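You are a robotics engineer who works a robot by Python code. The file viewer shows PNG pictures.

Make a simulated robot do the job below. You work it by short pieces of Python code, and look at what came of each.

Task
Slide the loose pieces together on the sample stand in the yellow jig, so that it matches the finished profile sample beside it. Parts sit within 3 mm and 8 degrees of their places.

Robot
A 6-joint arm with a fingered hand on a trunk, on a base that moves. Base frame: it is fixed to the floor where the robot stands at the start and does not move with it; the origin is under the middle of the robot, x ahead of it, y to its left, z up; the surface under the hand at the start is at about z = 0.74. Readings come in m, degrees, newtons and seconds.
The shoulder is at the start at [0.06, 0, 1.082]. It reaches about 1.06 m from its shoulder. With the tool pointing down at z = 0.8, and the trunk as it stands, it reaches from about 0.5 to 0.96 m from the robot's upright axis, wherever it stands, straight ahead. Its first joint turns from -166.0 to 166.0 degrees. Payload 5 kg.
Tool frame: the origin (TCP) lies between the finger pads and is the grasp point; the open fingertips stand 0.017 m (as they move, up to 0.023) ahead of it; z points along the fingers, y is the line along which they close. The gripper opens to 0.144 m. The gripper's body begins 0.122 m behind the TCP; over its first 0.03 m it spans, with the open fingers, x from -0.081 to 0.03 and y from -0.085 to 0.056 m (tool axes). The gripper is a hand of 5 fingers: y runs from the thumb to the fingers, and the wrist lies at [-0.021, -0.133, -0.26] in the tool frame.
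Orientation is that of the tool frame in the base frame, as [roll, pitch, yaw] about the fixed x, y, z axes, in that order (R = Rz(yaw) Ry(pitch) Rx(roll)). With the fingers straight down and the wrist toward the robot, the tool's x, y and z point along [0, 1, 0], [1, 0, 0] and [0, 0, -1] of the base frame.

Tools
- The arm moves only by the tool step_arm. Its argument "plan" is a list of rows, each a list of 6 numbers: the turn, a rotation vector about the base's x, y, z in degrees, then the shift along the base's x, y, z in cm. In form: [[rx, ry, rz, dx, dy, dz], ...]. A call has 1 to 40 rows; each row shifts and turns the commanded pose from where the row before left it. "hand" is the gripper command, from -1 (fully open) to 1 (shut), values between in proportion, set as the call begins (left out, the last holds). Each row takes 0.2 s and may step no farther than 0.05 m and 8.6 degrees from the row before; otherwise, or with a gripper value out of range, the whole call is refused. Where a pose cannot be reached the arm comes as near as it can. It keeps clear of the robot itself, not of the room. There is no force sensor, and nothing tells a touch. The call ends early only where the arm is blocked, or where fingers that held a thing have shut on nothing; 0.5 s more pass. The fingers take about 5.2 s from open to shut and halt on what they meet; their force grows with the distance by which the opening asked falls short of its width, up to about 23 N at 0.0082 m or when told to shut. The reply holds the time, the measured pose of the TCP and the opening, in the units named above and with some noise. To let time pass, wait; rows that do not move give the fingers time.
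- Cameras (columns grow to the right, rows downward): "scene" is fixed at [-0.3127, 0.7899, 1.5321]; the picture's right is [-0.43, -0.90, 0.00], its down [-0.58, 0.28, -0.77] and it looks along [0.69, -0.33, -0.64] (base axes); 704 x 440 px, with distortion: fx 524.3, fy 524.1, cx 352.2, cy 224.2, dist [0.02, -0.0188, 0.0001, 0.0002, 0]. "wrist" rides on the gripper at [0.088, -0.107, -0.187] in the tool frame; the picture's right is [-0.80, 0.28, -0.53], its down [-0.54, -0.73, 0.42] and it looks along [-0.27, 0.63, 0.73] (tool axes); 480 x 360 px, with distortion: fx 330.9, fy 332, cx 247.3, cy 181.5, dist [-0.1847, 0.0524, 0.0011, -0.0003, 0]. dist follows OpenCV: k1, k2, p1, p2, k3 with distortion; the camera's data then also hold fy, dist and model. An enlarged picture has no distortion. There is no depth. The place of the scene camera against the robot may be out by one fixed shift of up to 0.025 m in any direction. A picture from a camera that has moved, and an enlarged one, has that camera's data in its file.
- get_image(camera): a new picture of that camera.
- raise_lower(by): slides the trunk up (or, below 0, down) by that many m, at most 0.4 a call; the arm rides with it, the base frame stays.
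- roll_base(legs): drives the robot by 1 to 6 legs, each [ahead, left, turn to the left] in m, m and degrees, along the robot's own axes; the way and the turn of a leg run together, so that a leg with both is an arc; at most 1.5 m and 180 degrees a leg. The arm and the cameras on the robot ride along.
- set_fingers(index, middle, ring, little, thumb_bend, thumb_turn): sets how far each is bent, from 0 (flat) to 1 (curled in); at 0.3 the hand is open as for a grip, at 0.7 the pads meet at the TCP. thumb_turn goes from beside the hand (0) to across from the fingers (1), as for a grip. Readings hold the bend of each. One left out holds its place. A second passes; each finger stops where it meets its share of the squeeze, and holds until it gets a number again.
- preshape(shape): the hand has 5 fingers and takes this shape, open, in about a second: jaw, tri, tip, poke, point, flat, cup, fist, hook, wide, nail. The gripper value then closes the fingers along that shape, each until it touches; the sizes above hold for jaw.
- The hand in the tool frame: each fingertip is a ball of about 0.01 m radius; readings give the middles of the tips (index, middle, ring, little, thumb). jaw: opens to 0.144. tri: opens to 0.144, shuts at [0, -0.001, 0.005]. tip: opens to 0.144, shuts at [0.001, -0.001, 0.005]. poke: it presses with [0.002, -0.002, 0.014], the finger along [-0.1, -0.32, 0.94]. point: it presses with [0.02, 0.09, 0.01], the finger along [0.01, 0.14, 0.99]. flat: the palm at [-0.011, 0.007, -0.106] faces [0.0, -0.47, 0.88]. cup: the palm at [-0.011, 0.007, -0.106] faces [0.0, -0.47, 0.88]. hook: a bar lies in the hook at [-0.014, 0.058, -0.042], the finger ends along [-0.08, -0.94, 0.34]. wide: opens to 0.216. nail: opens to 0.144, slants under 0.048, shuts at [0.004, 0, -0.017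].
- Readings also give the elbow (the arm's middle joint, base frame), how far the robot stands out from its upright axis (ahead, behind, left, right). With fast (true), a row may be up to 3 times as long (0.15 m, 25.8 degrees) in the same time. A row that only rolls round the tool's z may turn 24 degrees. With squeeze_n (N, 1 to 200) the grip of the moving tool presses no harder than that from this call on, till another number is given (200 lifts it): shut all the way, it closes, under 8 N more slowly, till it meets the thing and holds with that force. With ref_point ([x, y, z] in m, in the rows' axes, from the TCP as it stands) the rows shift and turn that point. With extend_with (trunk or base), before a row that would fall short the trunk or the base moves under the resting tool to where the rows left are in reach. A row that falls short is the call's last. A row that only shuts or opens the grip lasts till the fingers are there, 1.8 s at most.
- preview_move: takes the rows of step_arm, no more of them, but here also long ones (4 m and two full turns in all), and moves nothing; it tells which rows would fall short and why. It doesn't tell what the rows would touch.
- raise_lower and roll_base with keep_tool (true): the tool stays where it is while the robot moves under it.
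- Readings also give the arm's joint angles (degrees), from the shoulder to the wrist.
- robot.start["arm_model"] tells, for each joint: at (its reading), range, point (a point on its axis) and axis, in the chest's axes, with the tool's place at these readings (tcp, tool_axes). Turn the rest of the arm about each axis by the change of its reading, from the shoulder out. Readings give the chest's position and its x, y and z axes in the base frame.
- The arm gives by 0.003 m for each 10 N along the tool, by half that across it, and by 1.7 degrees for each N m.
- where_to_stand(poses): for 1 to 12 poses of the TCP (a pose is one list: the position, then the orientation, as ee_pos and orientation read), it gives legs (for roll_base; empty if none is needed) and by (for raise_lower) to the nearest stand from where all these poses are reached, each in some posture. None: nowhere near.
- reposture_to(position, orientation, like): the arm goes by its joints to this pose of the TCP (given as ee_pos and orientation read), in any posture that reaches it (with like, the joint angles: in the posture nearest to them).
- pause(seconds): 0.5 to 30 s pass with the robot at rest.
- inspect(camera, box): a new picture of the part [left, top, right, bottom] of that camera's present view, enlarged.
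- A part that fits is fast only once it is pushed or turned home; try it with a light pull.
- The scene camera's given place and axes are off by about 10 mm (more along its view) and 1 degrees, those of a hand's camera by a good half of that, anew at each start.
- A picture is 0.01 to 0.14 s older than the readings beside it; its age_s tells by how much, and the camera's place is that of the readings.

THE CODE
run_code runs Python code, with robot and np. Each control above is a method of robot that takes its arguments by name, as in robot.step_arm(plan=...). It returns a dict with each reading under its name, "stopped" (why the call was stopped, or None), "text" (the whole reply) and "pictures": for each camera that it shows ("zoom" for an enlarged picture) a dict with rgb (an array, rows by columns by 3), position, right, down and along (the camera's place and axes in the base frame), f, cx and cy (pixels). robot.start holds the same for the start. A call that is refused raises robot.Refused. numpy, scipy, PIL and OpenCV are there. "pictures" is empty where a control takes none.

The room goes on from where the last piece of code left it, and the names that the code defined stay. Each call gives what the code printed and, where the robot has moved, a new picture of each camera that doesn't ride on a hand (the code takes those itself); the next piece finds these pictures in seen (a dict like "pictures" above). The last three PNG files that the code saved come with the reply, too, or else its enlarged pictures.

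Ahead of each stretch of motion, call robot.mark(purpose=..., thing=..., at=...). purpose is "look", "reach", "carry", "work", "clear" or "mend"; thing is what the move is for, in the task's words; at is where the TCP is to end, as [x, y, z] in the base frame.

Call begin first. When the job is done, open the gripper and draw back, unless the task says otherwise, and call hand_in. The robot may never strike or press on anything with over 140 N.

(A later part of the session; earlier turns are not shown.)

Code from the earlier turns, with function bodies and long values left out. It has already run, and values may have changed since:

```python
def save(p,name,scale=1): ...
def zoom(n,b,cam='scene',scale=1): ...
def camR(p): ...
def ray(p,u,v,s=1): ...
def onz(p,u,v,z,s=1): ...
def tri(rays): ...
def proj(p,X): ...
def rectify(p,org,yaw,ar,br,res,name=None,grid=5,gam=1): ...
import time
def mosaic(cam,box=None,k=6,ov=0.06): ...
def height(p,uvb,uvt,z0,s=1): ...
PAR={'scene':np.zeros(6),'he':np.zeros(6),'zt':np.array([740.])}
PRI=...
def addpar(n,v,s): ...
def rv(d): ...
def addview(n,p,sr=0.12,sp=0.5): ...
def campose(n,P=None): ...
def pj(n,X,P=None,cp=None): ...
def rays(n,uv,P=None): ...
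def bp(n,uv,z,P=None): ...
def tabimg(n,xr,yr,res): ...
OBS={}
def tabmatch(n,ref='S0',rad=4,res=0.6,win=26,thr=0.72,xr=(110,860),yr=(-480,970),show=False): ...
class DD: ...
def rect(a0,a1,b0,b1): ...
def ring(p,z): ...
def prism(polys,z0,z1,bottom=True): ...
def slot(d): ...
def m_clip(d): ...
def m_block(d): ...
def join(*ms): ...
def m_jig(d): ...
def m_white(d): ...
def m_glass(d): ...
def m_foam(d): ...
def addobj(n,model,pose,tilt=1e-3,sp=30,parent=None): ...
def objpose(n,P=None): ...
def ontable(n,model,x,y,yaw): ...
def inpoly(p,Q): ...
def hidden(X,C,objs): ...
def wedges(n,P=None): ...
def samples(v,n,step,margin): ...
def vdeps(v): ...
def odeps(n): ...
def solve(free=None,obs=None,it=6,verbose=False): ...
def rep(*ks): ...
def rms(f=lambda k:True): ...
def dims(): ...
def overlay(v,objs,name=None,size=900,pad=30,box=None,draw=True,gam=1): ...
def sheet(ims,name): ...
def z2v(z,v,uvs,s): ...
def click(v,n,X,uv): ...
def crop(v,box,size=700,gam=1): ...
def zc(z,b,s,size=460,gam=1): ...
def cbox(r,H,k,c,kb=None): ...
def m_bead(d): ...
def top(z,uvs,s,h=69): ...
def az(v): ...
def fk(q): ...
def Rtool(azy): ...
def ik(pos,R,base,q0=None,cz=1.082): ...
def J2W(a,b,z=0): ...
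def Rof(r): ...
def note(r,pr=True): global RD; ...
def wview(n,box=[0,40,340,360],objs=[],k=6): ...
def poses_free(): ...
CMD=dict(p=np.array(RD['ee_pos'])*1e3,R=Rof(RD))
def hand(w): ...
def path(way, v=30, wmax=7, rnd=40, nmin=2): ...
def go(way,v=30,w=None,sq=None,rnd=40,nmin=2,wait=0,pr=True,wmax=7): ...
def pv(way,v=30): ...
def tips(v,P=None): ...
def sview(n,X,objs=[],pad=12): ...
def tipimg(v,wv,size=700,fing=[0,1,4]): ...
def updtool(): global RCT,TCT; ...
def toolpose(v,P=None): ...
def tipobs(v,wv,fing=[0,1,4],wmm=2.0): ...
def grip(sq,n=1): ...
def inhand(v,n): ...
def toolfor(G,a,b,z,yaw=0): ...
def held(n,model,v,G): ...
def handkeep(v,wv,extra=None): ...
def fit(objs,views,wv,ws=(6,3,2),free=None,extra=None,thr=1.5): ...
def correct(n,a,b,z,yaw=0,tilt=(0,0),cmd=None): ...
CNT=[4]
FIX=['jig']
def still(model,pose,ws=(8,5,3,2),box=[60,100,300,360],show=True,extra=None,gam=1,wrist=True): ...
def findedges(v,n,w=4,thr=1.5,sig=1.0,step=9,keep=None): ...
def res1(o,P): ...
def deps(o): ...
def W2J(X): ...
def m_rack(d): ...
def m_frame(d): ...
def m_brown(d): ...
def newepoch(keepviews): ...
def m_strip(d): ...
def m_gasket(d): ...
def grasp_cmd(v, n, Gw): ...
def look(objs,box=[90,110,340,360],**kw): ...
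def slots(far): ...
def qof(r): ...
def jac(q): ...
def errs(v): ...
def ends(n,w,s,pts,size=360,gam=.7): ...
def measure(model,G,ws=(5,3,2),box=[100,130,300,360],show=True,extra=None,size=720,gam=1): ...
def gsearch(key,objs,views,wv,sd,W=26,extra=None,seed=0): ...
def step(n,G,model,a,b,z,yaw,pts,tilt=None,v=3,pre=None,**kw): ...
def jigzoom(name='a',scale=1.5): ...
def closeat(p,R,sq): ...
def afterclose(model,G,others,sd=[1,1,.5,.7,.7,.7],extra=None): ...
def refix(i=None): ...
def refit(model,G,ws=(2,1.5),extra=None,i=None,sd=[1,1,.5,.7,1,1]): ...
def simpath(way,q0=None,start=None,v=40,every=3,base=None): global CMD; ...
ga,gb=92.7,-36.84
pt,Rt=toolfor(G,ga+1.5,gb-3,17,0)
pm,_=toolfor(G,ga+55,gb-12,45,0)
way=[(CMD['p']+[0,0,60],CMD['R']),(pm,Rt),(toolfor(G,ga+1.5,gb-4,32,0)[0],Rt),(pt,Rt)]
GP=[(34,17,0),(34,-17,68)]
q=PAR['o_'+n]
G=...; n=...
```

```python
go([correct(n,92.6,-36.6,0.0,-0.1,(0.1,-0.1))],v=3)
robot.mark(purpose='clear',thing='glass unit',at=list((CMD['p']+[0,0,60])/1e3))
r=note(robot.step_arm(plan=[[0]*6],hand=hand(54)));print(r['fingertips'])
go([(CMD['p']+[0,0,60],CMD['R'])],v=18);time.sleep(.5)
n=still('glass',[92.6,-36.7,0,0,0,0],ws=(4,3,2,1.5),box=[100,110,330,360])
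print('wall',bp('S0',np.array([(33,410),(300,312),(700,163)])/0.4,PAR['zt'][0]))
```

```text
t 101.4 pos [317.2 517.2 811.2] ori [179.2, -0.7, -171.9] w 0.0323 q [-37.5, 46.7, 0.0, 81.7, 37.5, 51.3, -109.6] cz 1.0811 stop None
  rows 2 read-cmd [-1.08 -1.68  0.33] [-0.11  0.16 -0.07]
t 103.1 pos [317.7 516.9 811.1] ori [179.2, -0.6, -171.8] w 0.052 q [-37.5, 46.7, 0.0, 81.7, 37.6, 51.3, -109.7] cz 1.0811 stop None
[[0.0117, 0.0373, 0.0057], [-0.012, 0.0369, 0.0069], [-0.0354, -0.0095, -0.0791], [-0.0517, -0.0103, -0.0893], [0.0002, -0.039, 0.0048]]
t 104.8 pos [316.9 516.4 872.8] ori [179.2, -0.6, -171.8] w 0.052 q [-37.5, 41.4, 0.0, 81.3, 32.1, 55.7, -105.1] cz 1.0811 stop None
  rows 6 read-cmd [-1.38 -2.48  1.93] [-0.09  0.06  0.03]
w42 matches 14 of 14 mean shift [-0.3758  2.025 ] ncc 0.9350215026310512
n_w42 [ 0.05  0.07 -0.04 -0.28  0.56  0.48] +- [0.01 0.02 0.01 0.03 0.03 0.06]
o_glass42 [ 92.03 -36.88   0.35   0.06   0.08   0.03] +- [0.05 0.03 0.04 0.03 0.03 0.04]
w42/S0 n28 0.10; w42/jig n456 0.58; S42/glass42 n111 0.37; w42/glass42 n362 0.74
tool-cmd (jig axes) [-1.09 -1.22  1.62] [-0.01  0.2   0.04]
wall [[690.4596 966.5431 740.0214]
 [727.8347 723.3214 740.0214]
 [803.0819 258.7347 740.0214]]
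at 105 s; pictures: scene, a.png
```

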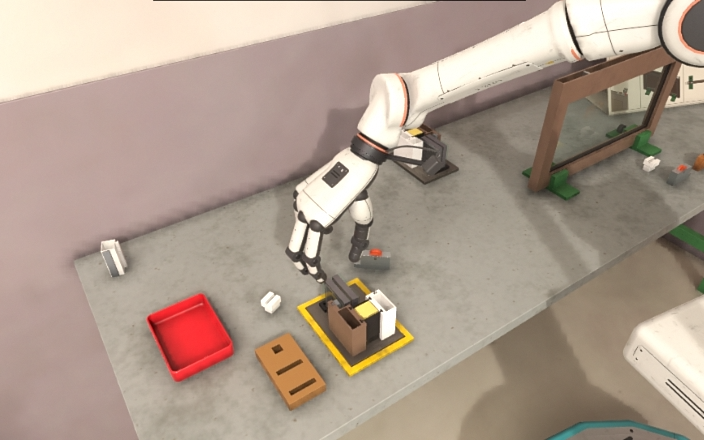

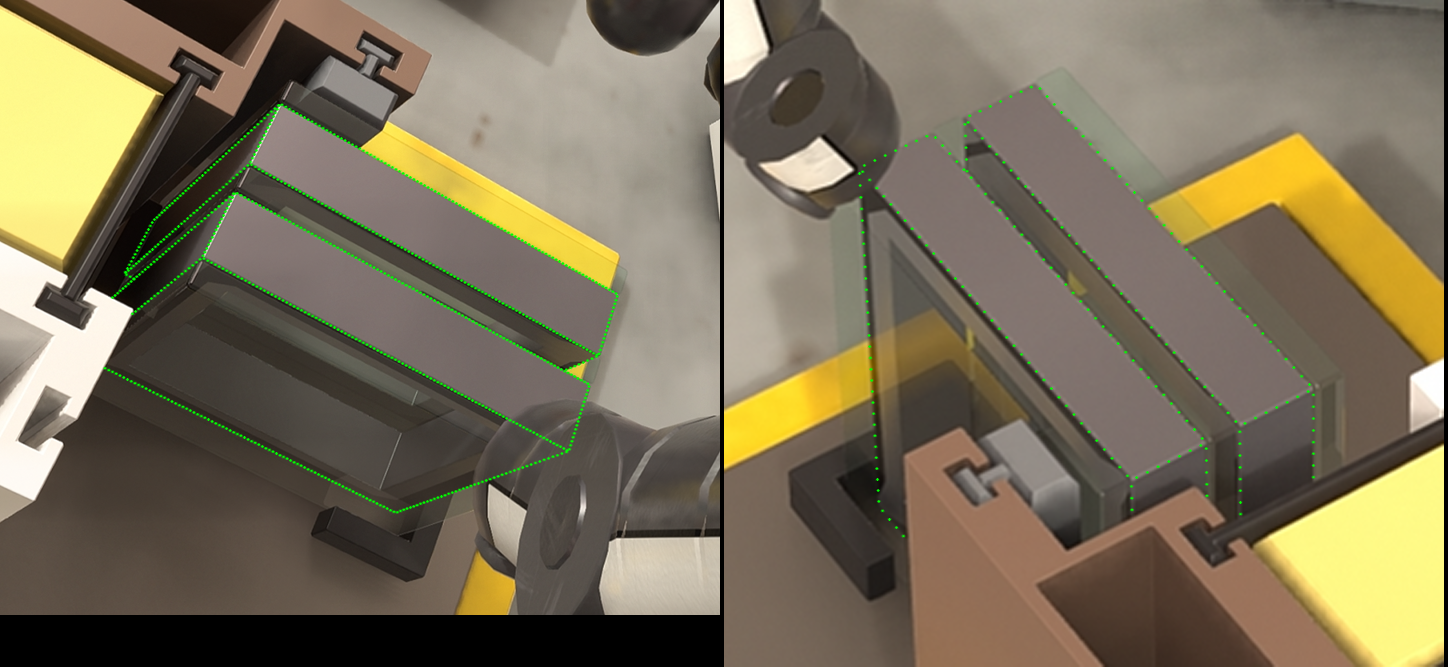

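```python
addobj('glassF','glass',list(PAR['o_glass42'][:4]),parent='jig',tilt=1,sp=2);FIX.append('glassF')
Ro,to=objpose('bead0');Rb=Rtool(-6.8);pb=to+[0,0,66];Rp=Rtool(-81.4)
for b in[(-0.08,0.33,0),(-0.06,0.33,0),(-0.10,0.38,0),(-0.06,0.28,0)]:
    print(b);p1=CMD['p']+[(b[0]+0.2)*1e3,b[1]*1e3,0]
    qq=simpath([(pb+[-25,0,60],Rb),(pb+[0,0,36],Rb),(pb,Rb)],start=(p1,CMD['R']),every=0,base=b)
    qq=simpath([(pb+[-10,0,80],Rb),(J2W(65,-76,165),Rp),(J2W(65,-76,140),Rp)],qq,start=(pb,Rb),every=0,base=b)
    qq=simpath([(J2W(65,-76,88),Rp)],qq,start=(J2W(65,-76,140),Rp),every=0,base=b)
```

```text
(-0.08, 0.33, 0)
   [620. 885. 806.] [-47.  71.  38. -54.  63.  55.] 0.0
  max step 20.0
   [283. 472. 889.] [-46.   6. 132. -54.  82. 122.] 0.0
  max step 11.8
   [283. 472. 837.] [-46.  13. 133. -53.  73. 130.] 0.0
  max step 4.8
(-0.06, 0.33, 0)
   [620. 885. 806.] [-49.  67.  46. -55.  60.  60.] 0.0
  max step 20.8
   [283. 472. 889.] [-48.   4. 135. -53.  82. 124.] 0.0
  max step 10.3
   [283. 472. 837.] [-48.  12. 136. -52.  73. 131.] 0.0
  max step 5.0
(-0.1, 0.38, 0)
   [620. 885. 806.] [-44.  64.  50. -54.  55.  58.] 0.0
  max step 19.6
   [283. 472. 889.] [-38.   3. 136. -57.  78. 119.] 0.0
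  max step 9.8
   [283. 472. 837.] [-38.  11. 137. -57.  69. 128.] 0.0
  max step 4.7
(-0.06, 0.28, 0)
   [618. 885. 837.] [-51.  83.  12. -56.  80.  43.] 2.2
   [620. 885. 814.] [-51.  84.  12. -56.  78.  45.] 3.0
   [620. 885. 806.] [-51.  85.  12. -56.  77.  46.] 3.1
  max step 23.9
   [619. 885. 815.] [-51.  84.  12. -56.  78.  45.] 2.5
   [616. 885. 840.] [-51.  82.  12. -56.  80.  43.] 1.2
   [607. 878. 877.] [-52.  85.   2. -59.  90.  37.] 2.1
   [583. 851. 888.] [-52.  84.   2. -64.  98.  37.] 20.4
   [559. 820. 890.] [-53.  83.   2. -69. 107.  37.] 40.1
   [535. 789. 892.] [-53.  83.   2. -75. 116.  37.] 59.3
   [510. 759. 895.] [-54.  83.   2. -81. 125.  36.] 78.3
   [486. 728. 897.] [-54.  83.   2. -88. 135.  34.] 97.2
   [462. 697. 899.] [-54.  83.   2. -96. 146.  29.] 116.4
   [438. 667. 901.] [ -54.   83.    2. -109.  160.   21.] 136.0
   [283. 472. 889.] [-53.   9. 128. -52.  86. 125.] 0.0
  max step 97.9
   [283. 472. 837.] [-53.  16. 129. -50.  77. 131.] 0.0
  max step 4.7
at 105 s; pictures: none, as the robot has not moved
```

```python
robot.mark(purpose='reach',thing='white glazing bead',at=list(pb/1e3))
b4=np.array(RD['ee_pos'])*1e3
r=note(robot.roll_base(legs=[[0.12,0.37,0]]));print(r['robot x, y, heading'],r['chest position'],r['chest axes'])
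if r['stopped']: print(r['text'])
else:
    r=note(robot.preshape(shape='tip'))
    BASE=tuple(r['robot x, y, heading']);dh=rv([0,0,BASE[2]+0.1])
    CMD.update(p=CMD['p']+np.array(r['ee_pos'])*1e3-b4,R=dh@CMD['R'])
    Ro,to=objpose('bead0');GD=np.array([[1,0,0],[0,-1,0],[0,0,-1.]])
    Rg=Ro@GD.T@rv([-2,0,0]);print(Rg)
    way=[(pb+[-40,0,62],Rg),(pb+[-6,0,38],Rg)];simpath(way,every=0);pv(way)
```

```text
t 107.3 pos [438.6 882.3 873.4] ori [179.2, -0.6, -171.7] w 0.052 q [-37.5, 41.3, 0.0, 81.4, 32.1, 55.8, -105.1] cz 1.0808 stop None
[-0.0762, 0.3665, 0.1] [-0.0772, 0.3667, 1.0808] [[1.0, -0.0002, -0.001], [0.0001, 1.0, -0.0014], [0.001, 0.0014, 1.0]]
t 108.2 pos [437.9 883.5 872.7] ori [179.2, -0.6, -171.8] w 0.1347 q [-37.5, 41.4, 0.0, 81.4, 32.1, 55.7, -105.0] cz 1.0808 stop None
[[ 0.1182  0.9924  0.0347]
 [ 0.993  -0.1181 -0.0041]
 [-0.      0.0349 -0.9994]]
   [614. 885. 844.] [-46.  58.  57. -58.  56.  63.] 0.0
  max step 22.7
every row is in reach
fingertips at the last pose, as now bent (base frame): [[0.694, 0.871, 0.845], [0.605, 0.869, 0.913], [0.597, 0.848, 0.924], [0.593, 0.832, 0.934], [0.531, 0.891, 0.84]]
at 109 s; pictures: scene
```

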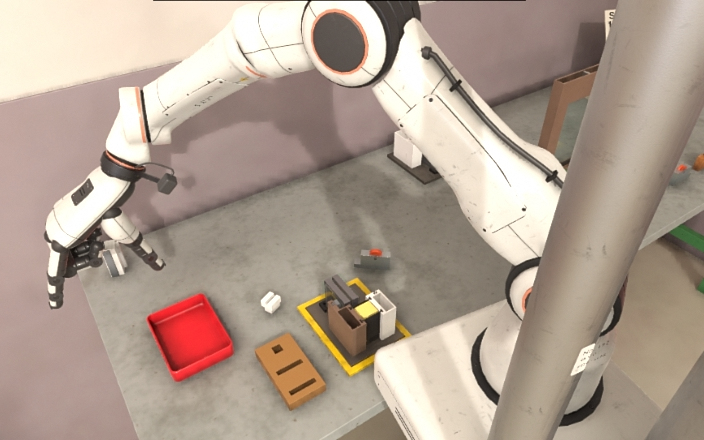

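```python
way=[(pb+[-55,0,62],Rg),(pb+[-14,0,38],Rg)]
go(way,v=26,w=50,wmax=6.5);time.sleep(.6)
w=look(['bead0'],box=[40,60,340,360],rad=12);s='S'+w[1:];sview(s,np.r_[wedges('bead0').reshape(-1,3),tips(w)[[0,4]]],pad=8)
rep('n_'+w);print(RD['fingertips'])
sheet([overlay(w,['bead0'],size=800,pad=200),overlay(s,['bead0'],size=600,pad=70)],'a.png')
```

```text
t 115.1 pos [605.2 882.  845.8] ori [178.1, -0.1, 83.1] w 0.0514 q [-46.8, 55.6, 0.0, 60.7, -58.1, 55.1, 64.9] cz 1.0816 stop None
  rows 20 read-cmd [-1.2  -2.64  1.78] [ 0.11  0.09 -0.11]
w43 matches 29 of 29 mean shift [ 3.5735 -1.7603] ncc 0.870688678889439
n_w43 [-0.08 -0.11 -0.04  3.06 -1.05  0.11] +- [0.07 0.09 0.04 0.16 0.14 0.22]
[[0.0008, 0.0349, 0.0047], [-0.012, -0.005, -0.0674], [-0.0342, -0.0104, -0.0793], [-0.0521, -0.0117, -0.0879], [-0.0002, -0.0357, 0.0041]]
at 115 s; pictures: scene, a.png
```

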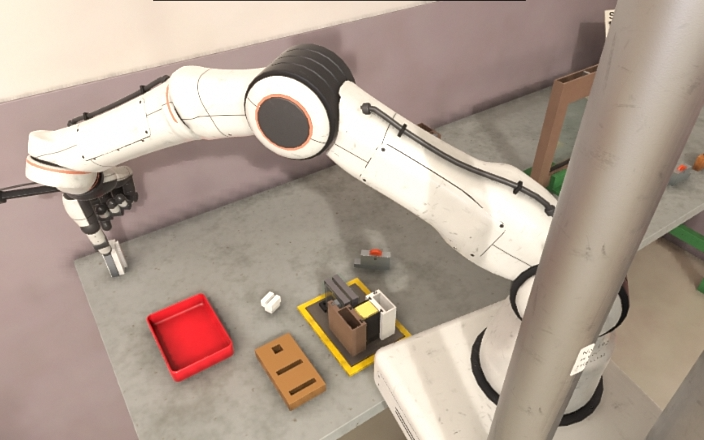

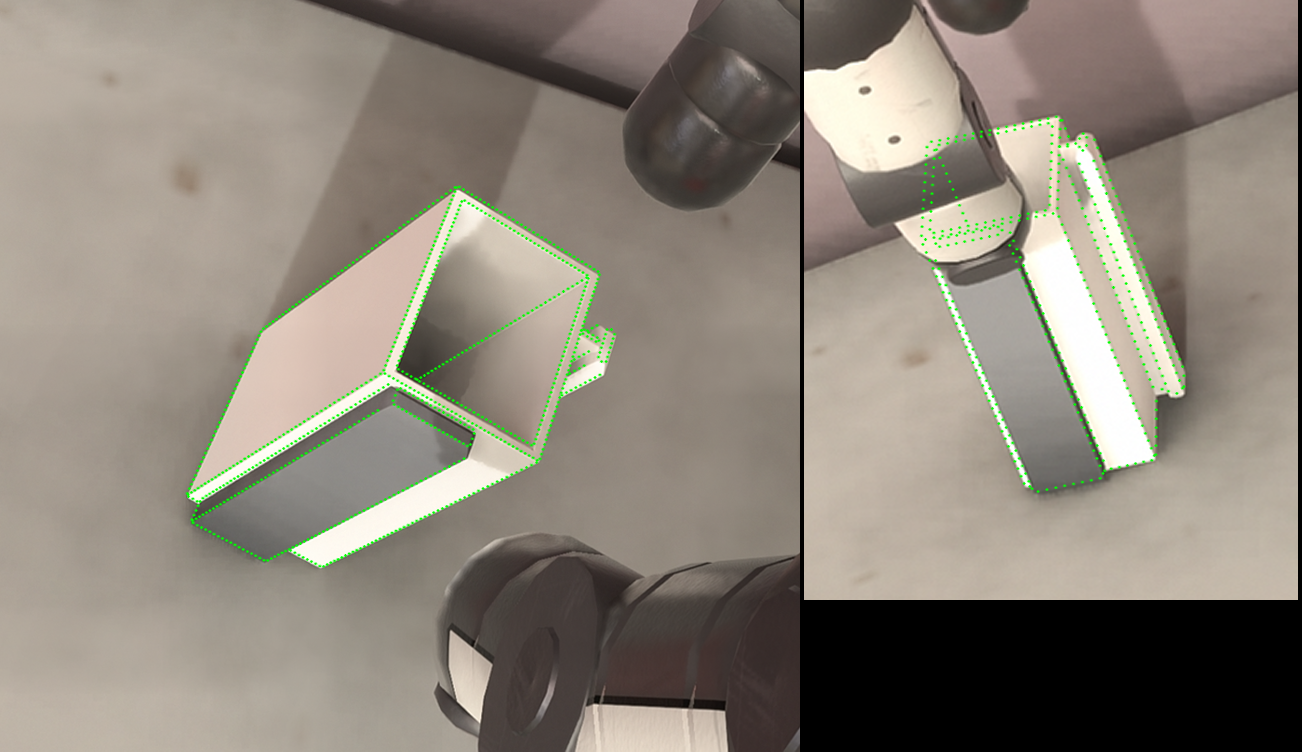

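```python
PRI['n_'+w]=(PAR['n_'+w].copy(),np.array([.12]*3+[1.]*3));addpar('d_bd_h',69.9,.05)
for k in list(OBS):
    if k[2]=='sampb': OBS.pop(k)
BD=['d_bd_'+k for k in('l','w','wall','h','rb','r','la0','la1','lt')]
for w_ in(3,2,1.5):
    findedges('S0','bead0',w_);fit(['bead0'],[w,s],w,free=['n_'+w,'o_bead0']+BD,ws=(w_,))
rep('n_'+w,'o_bead0');print({k:round(PAR[k][0],2) for k in BD});rms(lambda k:k[2]=='bead0')
overlay(w,['bead0'],'b.png',size=800,pad=20,gam=2)
Ro,to=objpose('bead0');Rg=Ro@GD.T@rv([-2,0,0])
pg=to+Ro@[2.7,1.97,61.5]-Rg@[0.2,-0.6,4.6];Gd=(Rg.T@Ro,Rg.T@(to-pg));print(pg,Gd[1])
pc,Rc=grasp_cmd(w,'bead0',Gd)
go([(pc+[0,0,26],Rc),(pc,Rc)],v=11,rnd=6);time.sleep(.5)
w=look(['bead0'],rad=8);print(gsearch('n_'+w,['bead0'],[w],w,[.05,.05,.05,.5,.5,.5]));fit(['bead0'],[w],w,free=['n_'+w],ws=(2,1.5));print(inhand(w,'bead0')[1],RD['fingertips'])
overlay(w,['bead0'],'a.png',size=600,pad=170)
```

```text
n_w43 [-0.01  0.03 -0.05  3.27 -1.13  0.34] +- [0.03 0.03 0.04 0.1  0.08 0.15]
o_bead0 [620.04 884.65  -0.01  83.1   -0.     0.  ] +- [0.06 0.03 0.07 0.06 0.   0.  ]
{'d_bd_l': np.float64(25.44), 'd_bd_w': np.float64(30.79), 'd_bd_wall': np.float64(1.36), 'd_bd_h': np.float64(69.88), 'd_bd_rb': np.float64(9.76), 'd_bd_r': np.float64(4.67), 'd_bd_la0': np.float64(-3.24), 'd_bd_la1': np.float64(10.62), 'd_bd_lt': np.float64(3.78)}
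S0/bead0 n200 0.29; w43/bead0 n408 0.47; S43/bead0 n164 0.29
[618.8175 887.3143 806.13  ] [-2.5    -0.7775 66.1313]
t 116.8 pos [618.  887.  806.2] ori [178.1, 0.0, 83.2] w 0.0514 q [-46.5, 61.4, 0.0, 55.8, -58.4, 54.0, 65.9] cz 1.0816 stop None
  rows 7 read-cmd [-0.48 -4.75  1.18] [ 0.07  0.26 -0.12]
w44 matches 21 of 21 mean shift [-1.782  -0.1186] ncc 0.8811516449564979
([40.3, 40.3, 40.3, 40.3, 40.3, 40.2, 39.8, 39.1], 37.1)
[-2.2639 -0.242  65.6432] [[0.0008, 0.0349, 0.0047], [-0.012, -0.005, -0.0674], [-0.0342, -0.0104, -0.0793], [-0.0521, -0.0117, -0.0879], [-0.0002, -0.0357, 0.0041]]
at 117 s; pictures: scene, b.png, a.png
```

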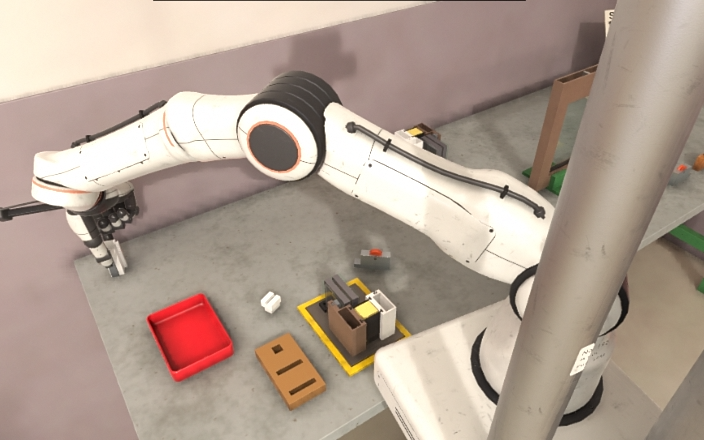

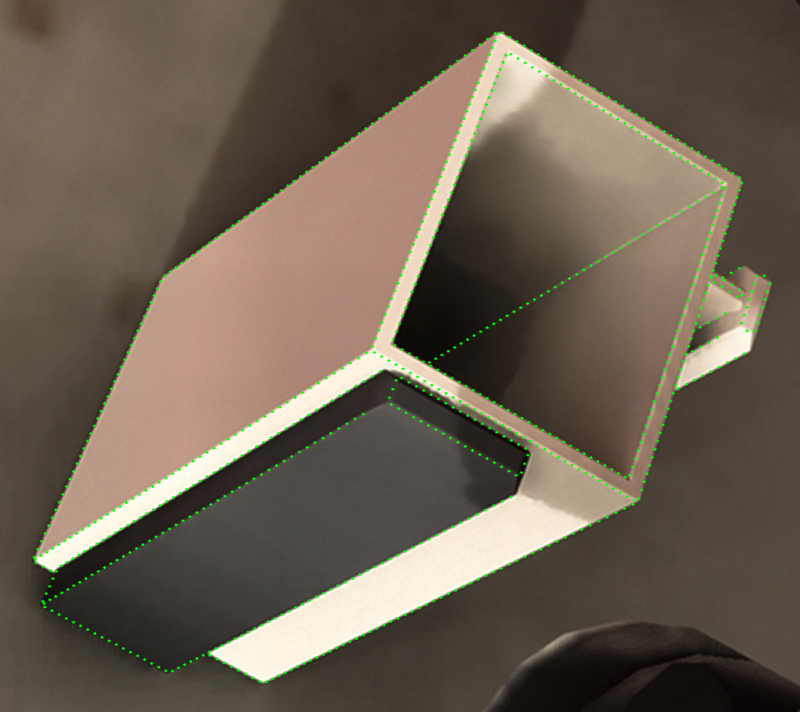

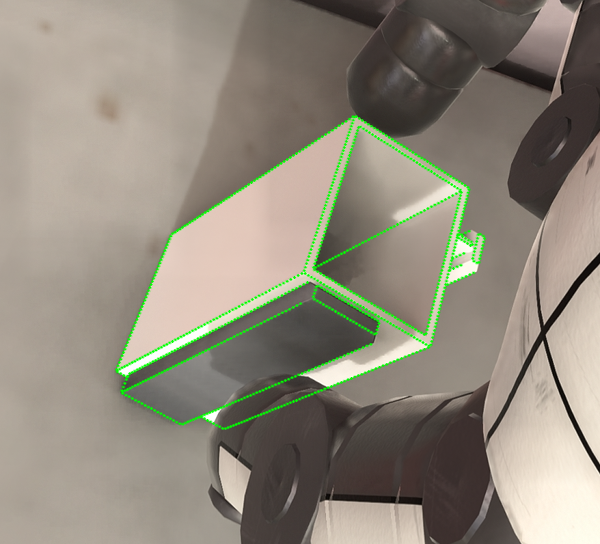

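```python
G=inhand(w,'bead0');grip(6);time.sleep(.6)
w,n,G=afterclose('bead',G,[])
def beadtarget():
    d=DD(PAR);R,t=objpose('white10');sl=W2J(R@[d.L/2-d.nd-d.cd/2,-d.Wd/2+d.sb,d.H]+t);y=PAR['o_white10'][3]
    c=sl-rv([0,0,y])@[-d.bd_l/2-d.bd_r,-d.bd_w/2+d.bd_rb,0]
    print('slot',np.round(sl,2),'bead',np.round(c,2),y,'gap to shell',d.bd_r-d.nd-d.cd/2,'lip face b',c[1]+d.bd_w/2+d.bd_lt,'glass face',PAR['o_glassF'][1]-19.5)
    return c[0],c[1],y
ba,bb,by=beadtarget()
```

```text
t 118.5 pos [618.  887.  806.3] ori [178.1, -0.1, 83.1] w 0.0341 q [-46.5, 61.4, 0.0, 55.8, -58.4, 54.0, 65.9] cz 1.0816 stop None
[[0.0011, 0.0244, 0.0047], [-0.0122, -0.0058, -0.0737], [-0.035, -0.0096, -0.0842], [-0.0505, -0.0104, -0.0935], [-0.0004, -0.0272, 0.0038]] [-0.48 -4.75  1.28]
w45 matches 17 of 17 mean shift [ 0.192  -0.1159] ncc 0.8454434380811804
([65.3, 65.3, 65.2, 65.2, 65.2, 65.2, 65.1, 63.4], 33.0)
o_bead45 [459.13 282.22  -8.49  75.11   0.17  -0.2 ] +- [0.03 0.03 0.05 0.04 0.03 0.03]
w45/S0 n34 0.19; w45/bead45 n387 0.44; S45/bead45 n148 0.35
in hand [-1.96 -0.94 65.69] moved [ 0.3  -0.7   0.04] [ 0.2   0.34 -0.6 ]
slot [ 48.19 -82.13  69.9 ] bead [ 65.55 -76.39  69.9 ] 0.3274710976288154 gap to shell 0.6461407263512746 lip face b -57.209450258525706 glass face -56.384463148477025
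at 119 s; pictures: scene, a.png
```

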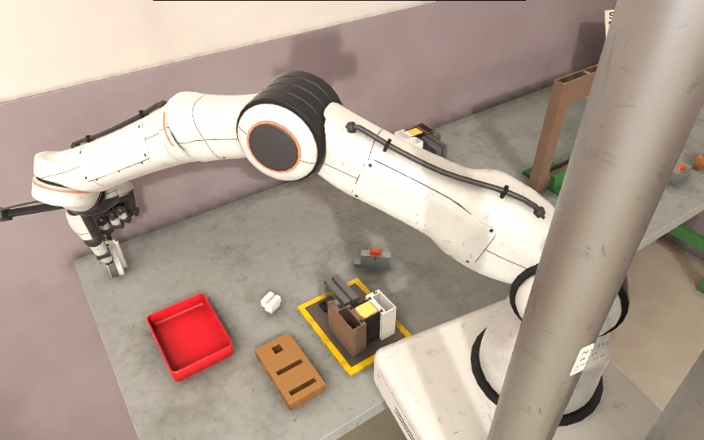

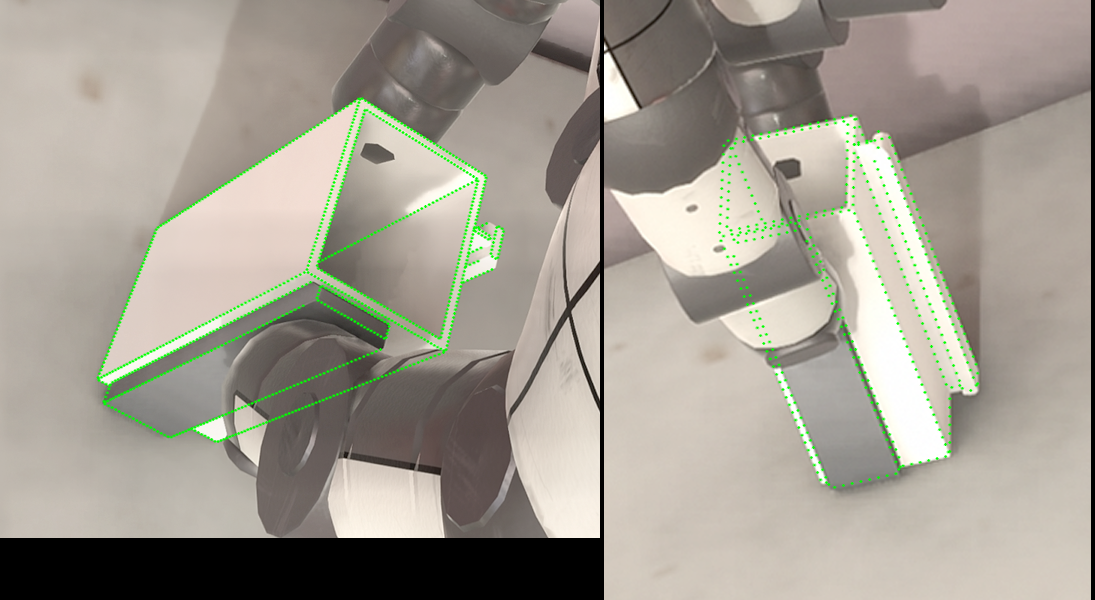

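```python
pt,Rt=toolfor(G,ba+0.3,bb+2,77,by)
robot.mark(purpose='carry',thing='white glazing bead',at=list(toolfor(G,ba,bb,22,by)[0]/1e3))
p0=CMD['p'].copy()
way=[(p0+[-8,0,45],CMD['R']),(p0+[-70,-50,100],rv([0,0,-10])@CMD['R']),(np.r_[pt[:2],920],Rt),(pt,Rt)]
simpath(way,every=0);pv(way)
go(way,v=34,rnd=35);time.sleep(.6)
BP=[(-15,-6,-1),(8,18,-1)]
n,G=measure('bead',G,size=700,box=[60,100,330,360]);i=CNT[0];ends(n,'w%d'%i,'S%d'%i,BP,gam=1.5);ba,bb,by=beadtarget()
```

```text
[286. 475. 892.] [-43.   4. 135. -57.  82. 121.] 0.0
  max step 7.1
every row is in reach
fingertips at the last pose, as now bent (base frame): [[0.29, 0.447, 0.89], [0.272, 0.479, 0.967], [0.249, 0.48, 0.977], [0.233, 0.478, 0.986], [0.281, 0.498, 0.889]]
t 123.1 pos [285.  471.2 894.1] ori [178.1, 0.0, 8.1] w 0.0338 q [-42.9, 2.6, 0.0, 136.0, -57.1, 82.5, 121.1] cz 1.0812 stop None
  rows 21 read-cmd [-0.9  -4.2   2.41] [ 0.19 -0.28 -0.15]
w46 matches 81 of 85 mean shift [ 1.8773 -2.0899] ncc 0.8619592292809192
stand moved [-0.05 -0.13  0.04] white [ 26.25 -77.64   0.32]
if unmoved in hand [ 63.55 -78.5   79.66   0.24  -0.03  -0.37]
([67.9, 67.8, 67.8, 67.8, 67.8, 67.7, 67.6, 66.6], 22.6)
o_bead46 [ 63.5  -78.11  80.18  -0.38  -0.19  -0.45] +- [0.02 0.03 0.04 0.04 0.03 0.03]
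w46/S0 n162 0.11; S46/jig n187 0.26; S46/white10 n154 0.48; w46/jig n260 0.84; w46/white10 n63 0.53; w46/bead46 n390 0.50; S46/bead46 n198 0.36
moved in hand [-0.05 -0.37 -0.54] [-0.16  0.06  0.62]  tool-cmd (jig axes) [-2.73 -4.15  2.68] [-0.02 -0.37 -0.05]
slot [ 48.17 -82.02  69.93] bead [ 65.53 -76.29  69.93] 0.31689181500637253 gap to shell 0.6461407263512746 lip face b -57.1092190347736 glass face -56.384463148477025
at 123 s; pictures: scene, a.png, b.png
```

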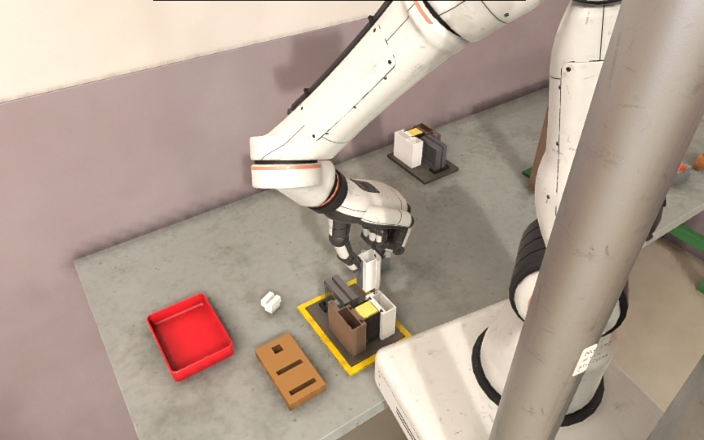

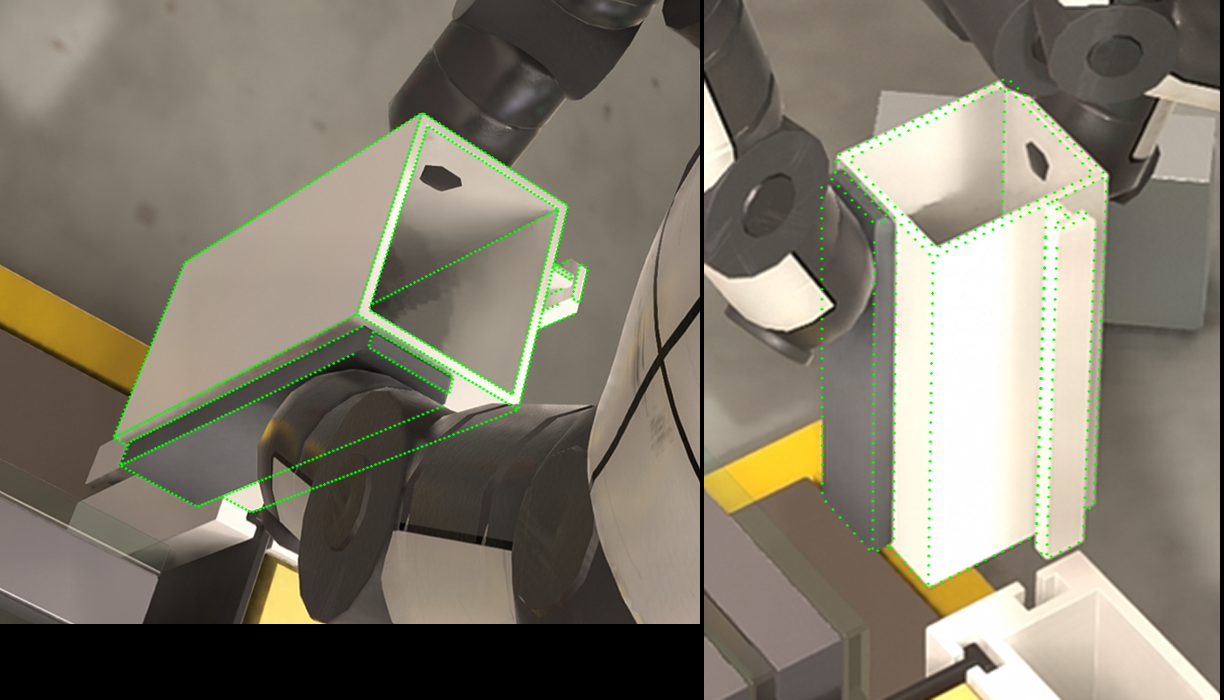

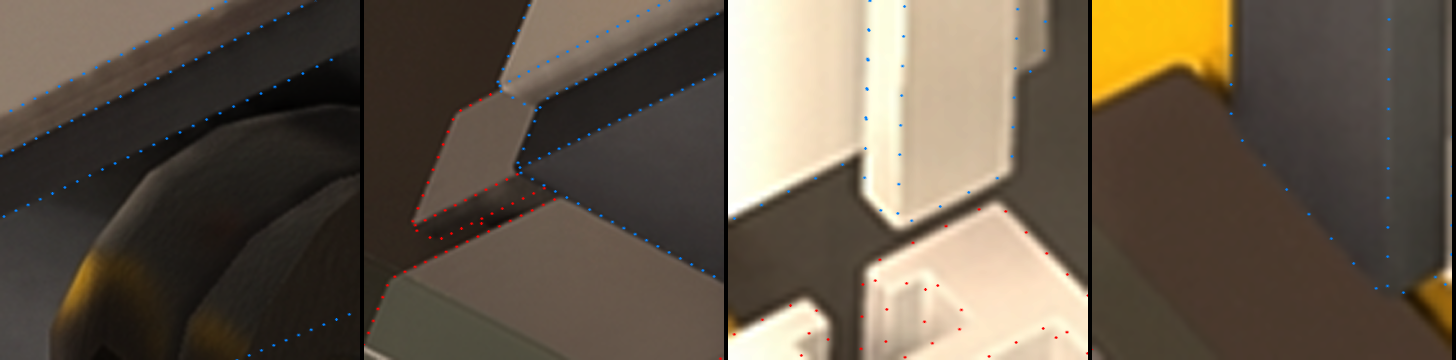

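```python
def polish(n):
    i=CNT[0];w,s='w%d'%i,'S%d'%i
    fit(['jig','white10','glassF',n],[w,s],w,free=['n_'+w,'o_'+n,'o_jig','o_white10'],ws=(2.5,2,1.5))
    rep('o_'+n);rms(lambda k:k[1] in(w,s));return inhand(w,n)
G=polish(n);ba,bb,by=beadtarget()
n,G=step(n,G,'bead',ba+0.3,bb-0.1,72.0,0.0,BP,pre=76.5,v=3,box=[60,100,330,360]);G=polish(n);ba,bb,by=beadtarget()
```

```text
o_bead46 [ 63.44 -78.08  80.28  -0.4   -0.15  -0.47] +- [0.03 0.04 0.05 0.04 0.03 0.03]
w46/S0 n162 0.11; S46/jig n188 0.27; S46/white10 n154 0.49; w46/jig n279 1.02; w46/white10 n61 0.51; w46/bead46 n388 0.52; S46/bead46 n200 0.37; w46/glassF n405 1.21; S46/glassF n115 0.41
slot [ 48.09 -81.99  69.93] bead [ 65.45 -76.27  69.93] 0.27841569362416213 gap to shell 0.6461407263512746 lip face b -57.09034222888559 glass face -56.384463148477025
t 124.8 pos [285.7 473.2 886.3] ori [177.9, 0.1, 8.7] w 0.0338 q [-43.1, 4.1, 0.0, 135.9, -57.1, 81.1, 122.1] cz 1.0812 stop None
  rows 6 read-cmd [-2.18 -4.27  2.89] [-0.02 -0.21  0.05]
[  0.3  24.5   4.4  -0.4 -27.2   3.8]
w47 matches 73 of 73 mean shift [ 1.0222 -1.9047] ncc 0.8551150127632977
stand moved [-0.07  0.06 -0.03] white [ 26.27 -77.66   0.29]
if unmoved in hand [ 65.42 -76.24  71.66   0.16  -0.27  -0.36]
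([68.7, 68.7, 68.6, 68.6, 68.6, 68.6, 68.6, 68.5], 67.3)
o_bead47 [ 65.44 -76.26  71.7    0.18  -0.31  -0.36] +- [0.02 0.03 0.04 0.04 0.03 0.03]
w47/S0 n146 0.09; S47/jig n185 0.26; S47/white10 n153 0.60; w47/jig n306 0.80; w47/white10 n30 0.55; w47/bead47 n392 0.54; S47/bead47 n193 0.41
moved in hand [ 0.02  0.02 -0.04] [-0.04  0.   -0.01]  tool-cmd (jig axes) [-2.98 -3.89  2.47] [-0.11 -0.27  0.08]
o_bead47 [ 65.39 -76.22  71.78   0.16  -0.28  -0.38] +- [0.03 0.04 0.05 0.04 0.03 0.03]
w47/S0 n146 0.10; S47/jig n185 0.29; S47/white10 n153 0.59; w47/jig n317 1.05; w47/white10 n30 0.49; w47/bead47 n392 0.52; S47/bead47 n195 0.40; w47/glassF n418 1.19; S47/glassF n115 0.46
slot [ 48.11 -82.01  69.92] bead [ 65.48 -76.28  69.92] 0.28520613309349213 gap to shell 0.6461407263512746 lip face b -57.10284839353504 glass face -56.384463148477025
at 125 s; pictures: scene, b.png
```

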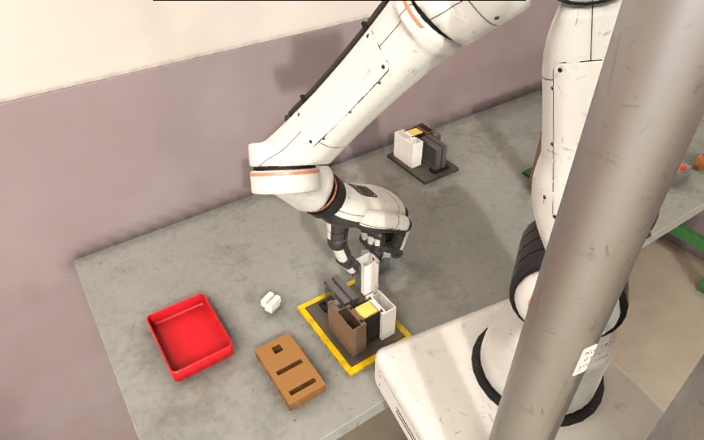

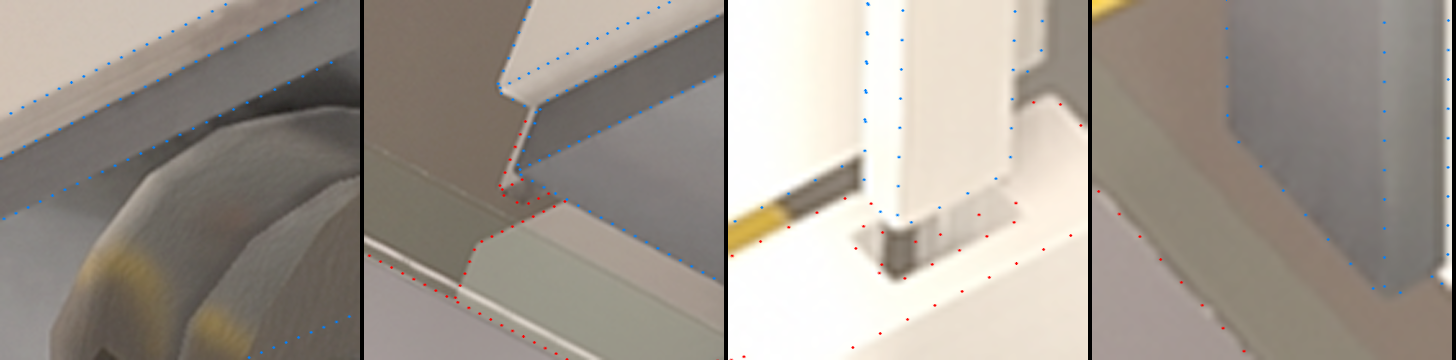

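```python
robot.mark(purpose='work',thing='white glazing bead',at=list((CMD['p']-[0,0,49])/1e3))
n,G=step(n,G,'bead',ba+0.3,bb,66,PAR['o_'+n][3],BP,pre=71,v=2.5,box=[60,100,330,360])
```

```text
t 125.8 pos [287.3 474.9 882. ] ori [177.9, 0.1, 8.7] w 0.0315 q [-43.1, 5.0, 0.0, 135.9, -57.0, 80.2, 122.9] cz 1.0812 stop None
  rows 4 read-cmd [-0.97 -2.56  4.37] [-0.02 -0.21  0.05]
[ -0.5  25.9   5.8   0.3 -27.3   4.6]
w48 matches 73 of 73 mean shift [ 0.6467 -2.2606] ncc 0.8648632225924975
stand moved [-0.08  0.03 -0.01] white [ 26.26 -77.66   0.29]
if unmoved in hand [ 65.99 -76.26  66.36   0.15  -0.34  -0.36]
([64.4, 64.4, 64.3, 64.3, 64.2, 64.2, 64.2, 55.0], 30.4)
o_bead48 [ 65.91 -76.72  65.89  -1.24  -0.4    0.17] +- [0.03 0.03 0.04 0.04 0.03 0.03]
w48/S0 n146 0.12; S48/jig n185 0.25; S48/white10 n145 0.56; w48/jig n324 0.80; w48/white10 n18 0.59; w48/bead48 n395 0.53; S48/bead48 n171 0.41
moved in hand [-0.08  0.44  0.49] [-0.06 -0.58  1.37]  tool-cmd (jig axes) [-2.8  -3.78  2.94] [-0.15 -0.26  0.05]
at 126 s; pictures: scene, b.png
```

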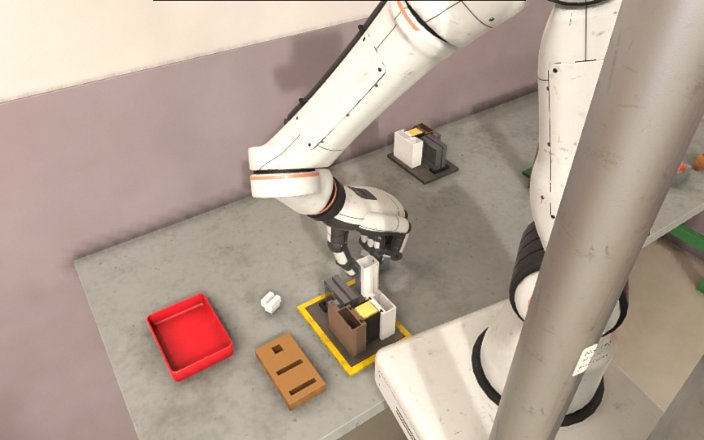

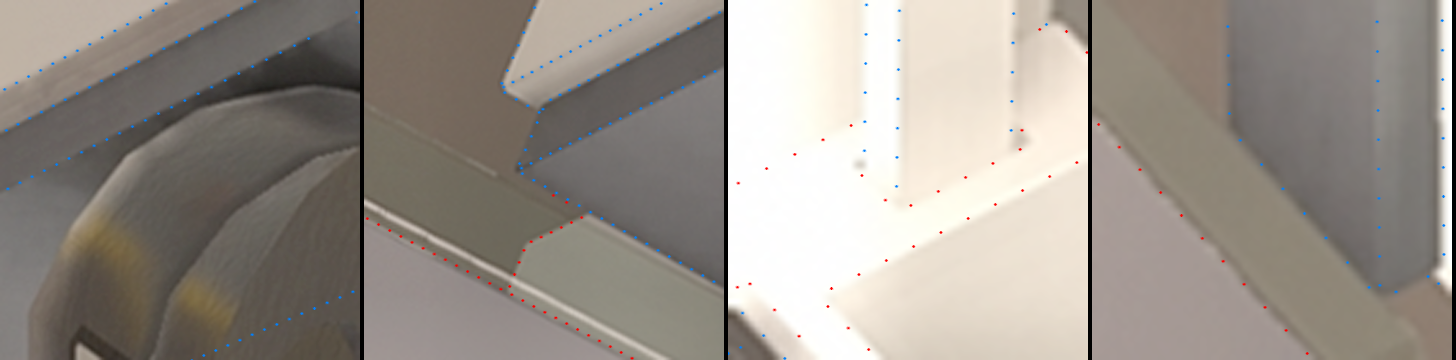

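```python
go([correct(n,ba+0.1,bb-0.2,23,-0.6,(-0.25,0))],v=9);time.sleep(.5)
n,G=measure('bead',G,size=600,box=[60,100,330,360])
```

```text
t 127.6 pos [285.2 473.5 837.1] ori [178.1, -0.2, 9.2] w 0.033 q [-43.3, 10.9, 0.0, 137.1, -56.4, 72.5, 130.1] cz 1.0812 stop None
  rows 8 read-cmd [-2.48 -4.    2.33] [ 0.06 -0.33 -0.1 ]
w49 matches 47 of 47 mean shift [ 1.5386 -2.9202] ncc 0.8543730213287029
stand moved [ 0.05 -0.05  0.03] white [ 26.18 -77.51   0.57]
if unmoved in hand [ 65.77 -75.96  23.29  -0.76  -0.14   0.02]
([50.5, 50.4, 50.3, 50.3, 50.3, 50.2, 50.2, 34.5], 11.2)
o_bead49 [ 65.77 -75.72  23.54   0.84   0.29  -0.47] +- [0.04 0.06 0.05 0.04 0.05 0.03]
w49/S0 n94 0.12; S49/jig n189 0.27; S49/white10 n145 0.36; w49/jig n377 0.80; w49/white10 n9 0.91; w49/bead49 n336 0.47; S49/bead49 n87 0.42
moved in hand [-0.   -0.23 -0.26] [ 0.42  0.55 -1.59]  tool-cmd (jig axes) [-2.47 -3.45  3.22] [-0.03 -0.24 -0.09]
at 128 s; pictures: scene, a.png
```

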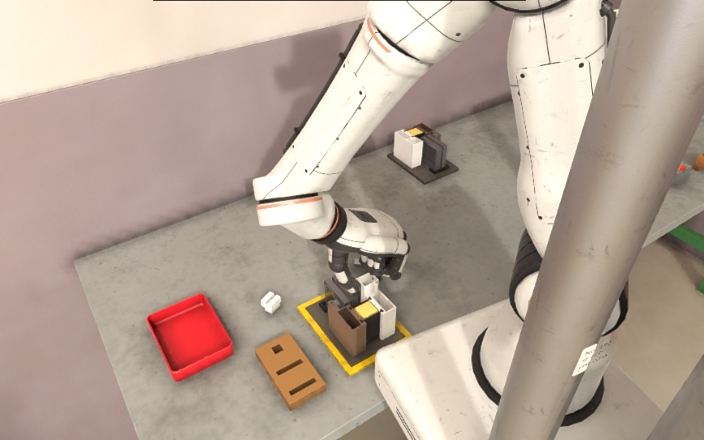

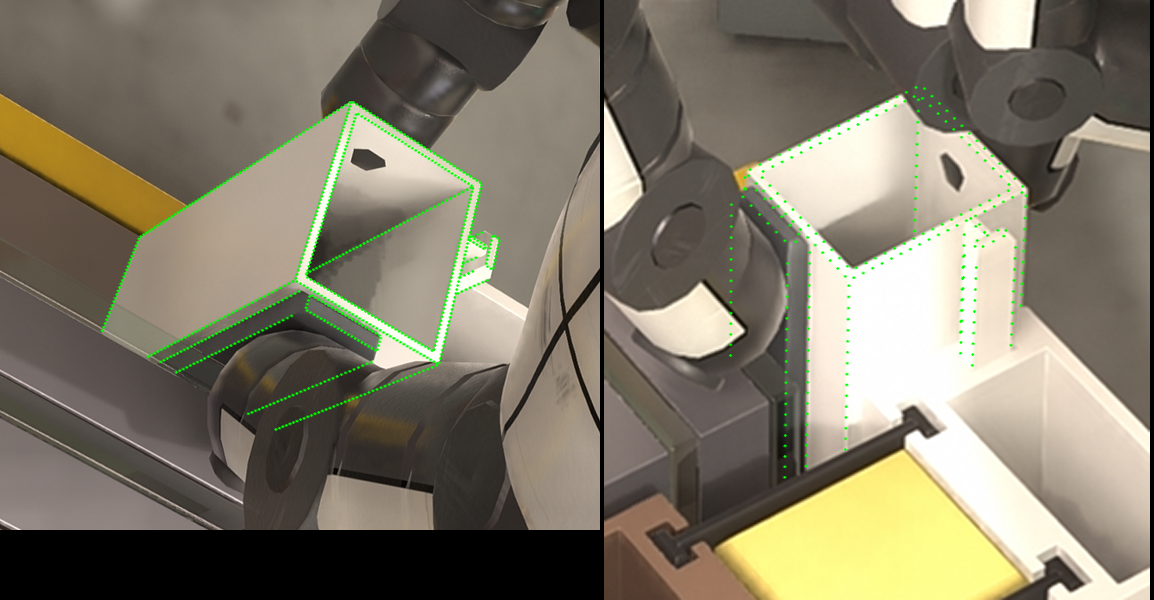

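```python
robot.mark(purpose='clear',thing='white glazing bead',at=list(CMD['p']/1e3))
r=note(robot.step_arm(plan=[[0]*6],hand=hand(46)));time.sleep(0.6)
jigzoom('b',1.3)
```

```text
t 129.1 pos [284.9 473.2 836.8] ori [178.2, -0.2, 9.2] w 0.0444 q [-43.2, 10.8, 0.0, 137.2, -56.4, 72.4, 130.2] cz 1.0812 stop None
b {'f': 2898.9, 'cx': 281.2, 'cy': -297.6} (442, 704, 3)
at 129 s; pictures: scene, b.png
```

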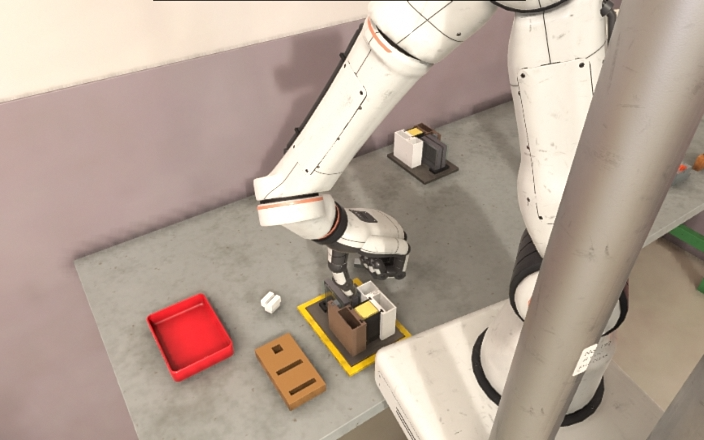

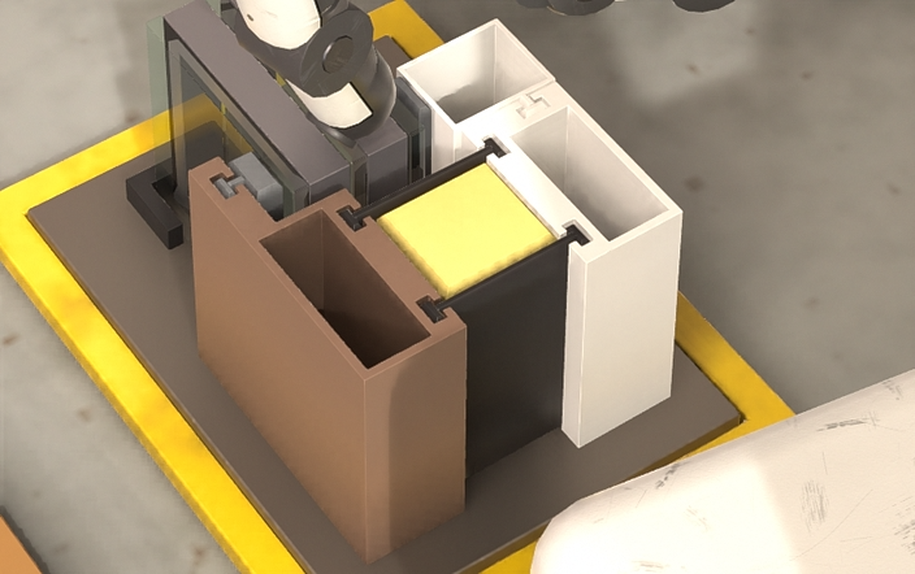

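```python
pe=CMD['p']+[15,45,150]
robot.mark(purpose='clear',thing='finished profile',at=list(pe/1e3))
go([(CMD['p']+[0,0,45],CMD['R']),(pe,CMD['R'])],v=22,w=144);time.sleep(2)
addobj('beadF','bead',[ba,bb,0,0.5],parent='jig',tilt=1,sp=2);FIX.append('beadF')
CNT[0]+=1;w,s='w%d'%CNT[0],'S%d'%CNT[0]
wview(w,box=[60,100,330,360],objs=FIX);tabmatch(w,rad=8,thr=.65,xr=(90,800),yr=(0,950));solve(['n_'+w])
sview(s,np.r_[wedges('jig').reshape(-1,3),wedges('white10').reshape(-1,3),wedges('glassF').reshape(-1,3),wedges('beadF').reshape(-1,3)],objs=FIX)
refix();gsearch('n_'+w,FIX,[w],w,[.05,.05,.05,.4,.4,.4])
for n_ in FIX[2:]: gsearch('o_'+n_,[n_],[w,s],w,[.4,.4,.2,1,.2,.2])
fit(FIX,[w,s],w,free=['n_'+w]+['o_'+n_ for n_ in FIX],ws=(2.5,2))
for a,b in zip(FIX[1:],['sampw','samps2','samps1','sampk','sampf','sampg','sampb']): print(a,np.round(PAR['o_'+a],1),'minus sample',np.round(PAR['o_'+a]-PAR['o_'+b],1))
print('stand moved',np.round(PAR['o_jig']-PAR['o_jig_e0'],2))
sheet([overlay(s,FIX,size=750),overlay(w,FIX,size=700,draw=False)],'a.png')
S9=mosaic('scene',[60,90,704,440],k=2);save(S9,'b.png')
```

```text
t 131.6 pos [301.5 518.8 987.7] ori [178.2, -0.2, 9.2] w 0.1332 q [-46.3, -1.2, 0.0, 124.3, -61.4, 100.7, 106.8] cz 1.0812 stop None
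  rows 10 read-cmd [-1.18 -3.7   2.93] [ 0.15 -0.31 -0.1 ]
w50 matches 225 of 232 mean shift [ 2.4471 -2.8033] ncc 0.872586399184333
white10 [ 25.9 -77.5  -0.    0.4  -0.   -0. ] minus sample [-0.1 -0.2  0.   0.4 -0.  -0. ]
stripF [ 40.6 -45.2  -0.9  -0.2   0.7  -0.8] minus sample [-1.8  0.1 -0.9 -0.2  0.7 -0.8]
stripN [  8.  -46.1  -0.    0.5   0.    0.6] minus sample [-0.6 -1.  -0.1  0.5  0.   0.6]
gaskF [68.9 -5.2 -0.1 -0.7 -0.1 -0.3] minus sample [ 0.2 -0.7 -0.1 -0.7 -0.1 -0.3]
foamF [ 23.5 -46.    0.6  -0.2   0.4   2. ] minus sample [-2.4  0.1  0.6 -0.2  0.4  2. ]
glassF [ 92.4 -37.3   0.5  -0.   -0.5  -0.1] minus sample [-0.2 -0.7  0.5 -0.2 -0.5 -0.1]
beadF [ 65.5 -76.8   0.1   0.1  -0.   -0.1] minus sample [ 0.6 -0.5  0.1  0.1 -0.  -0.1]
stand moved [ 0.13  0.66 -0.07 -0.01 -0.   -0.  ]
at 138 s; pictures: scene, a.png, b.png
```

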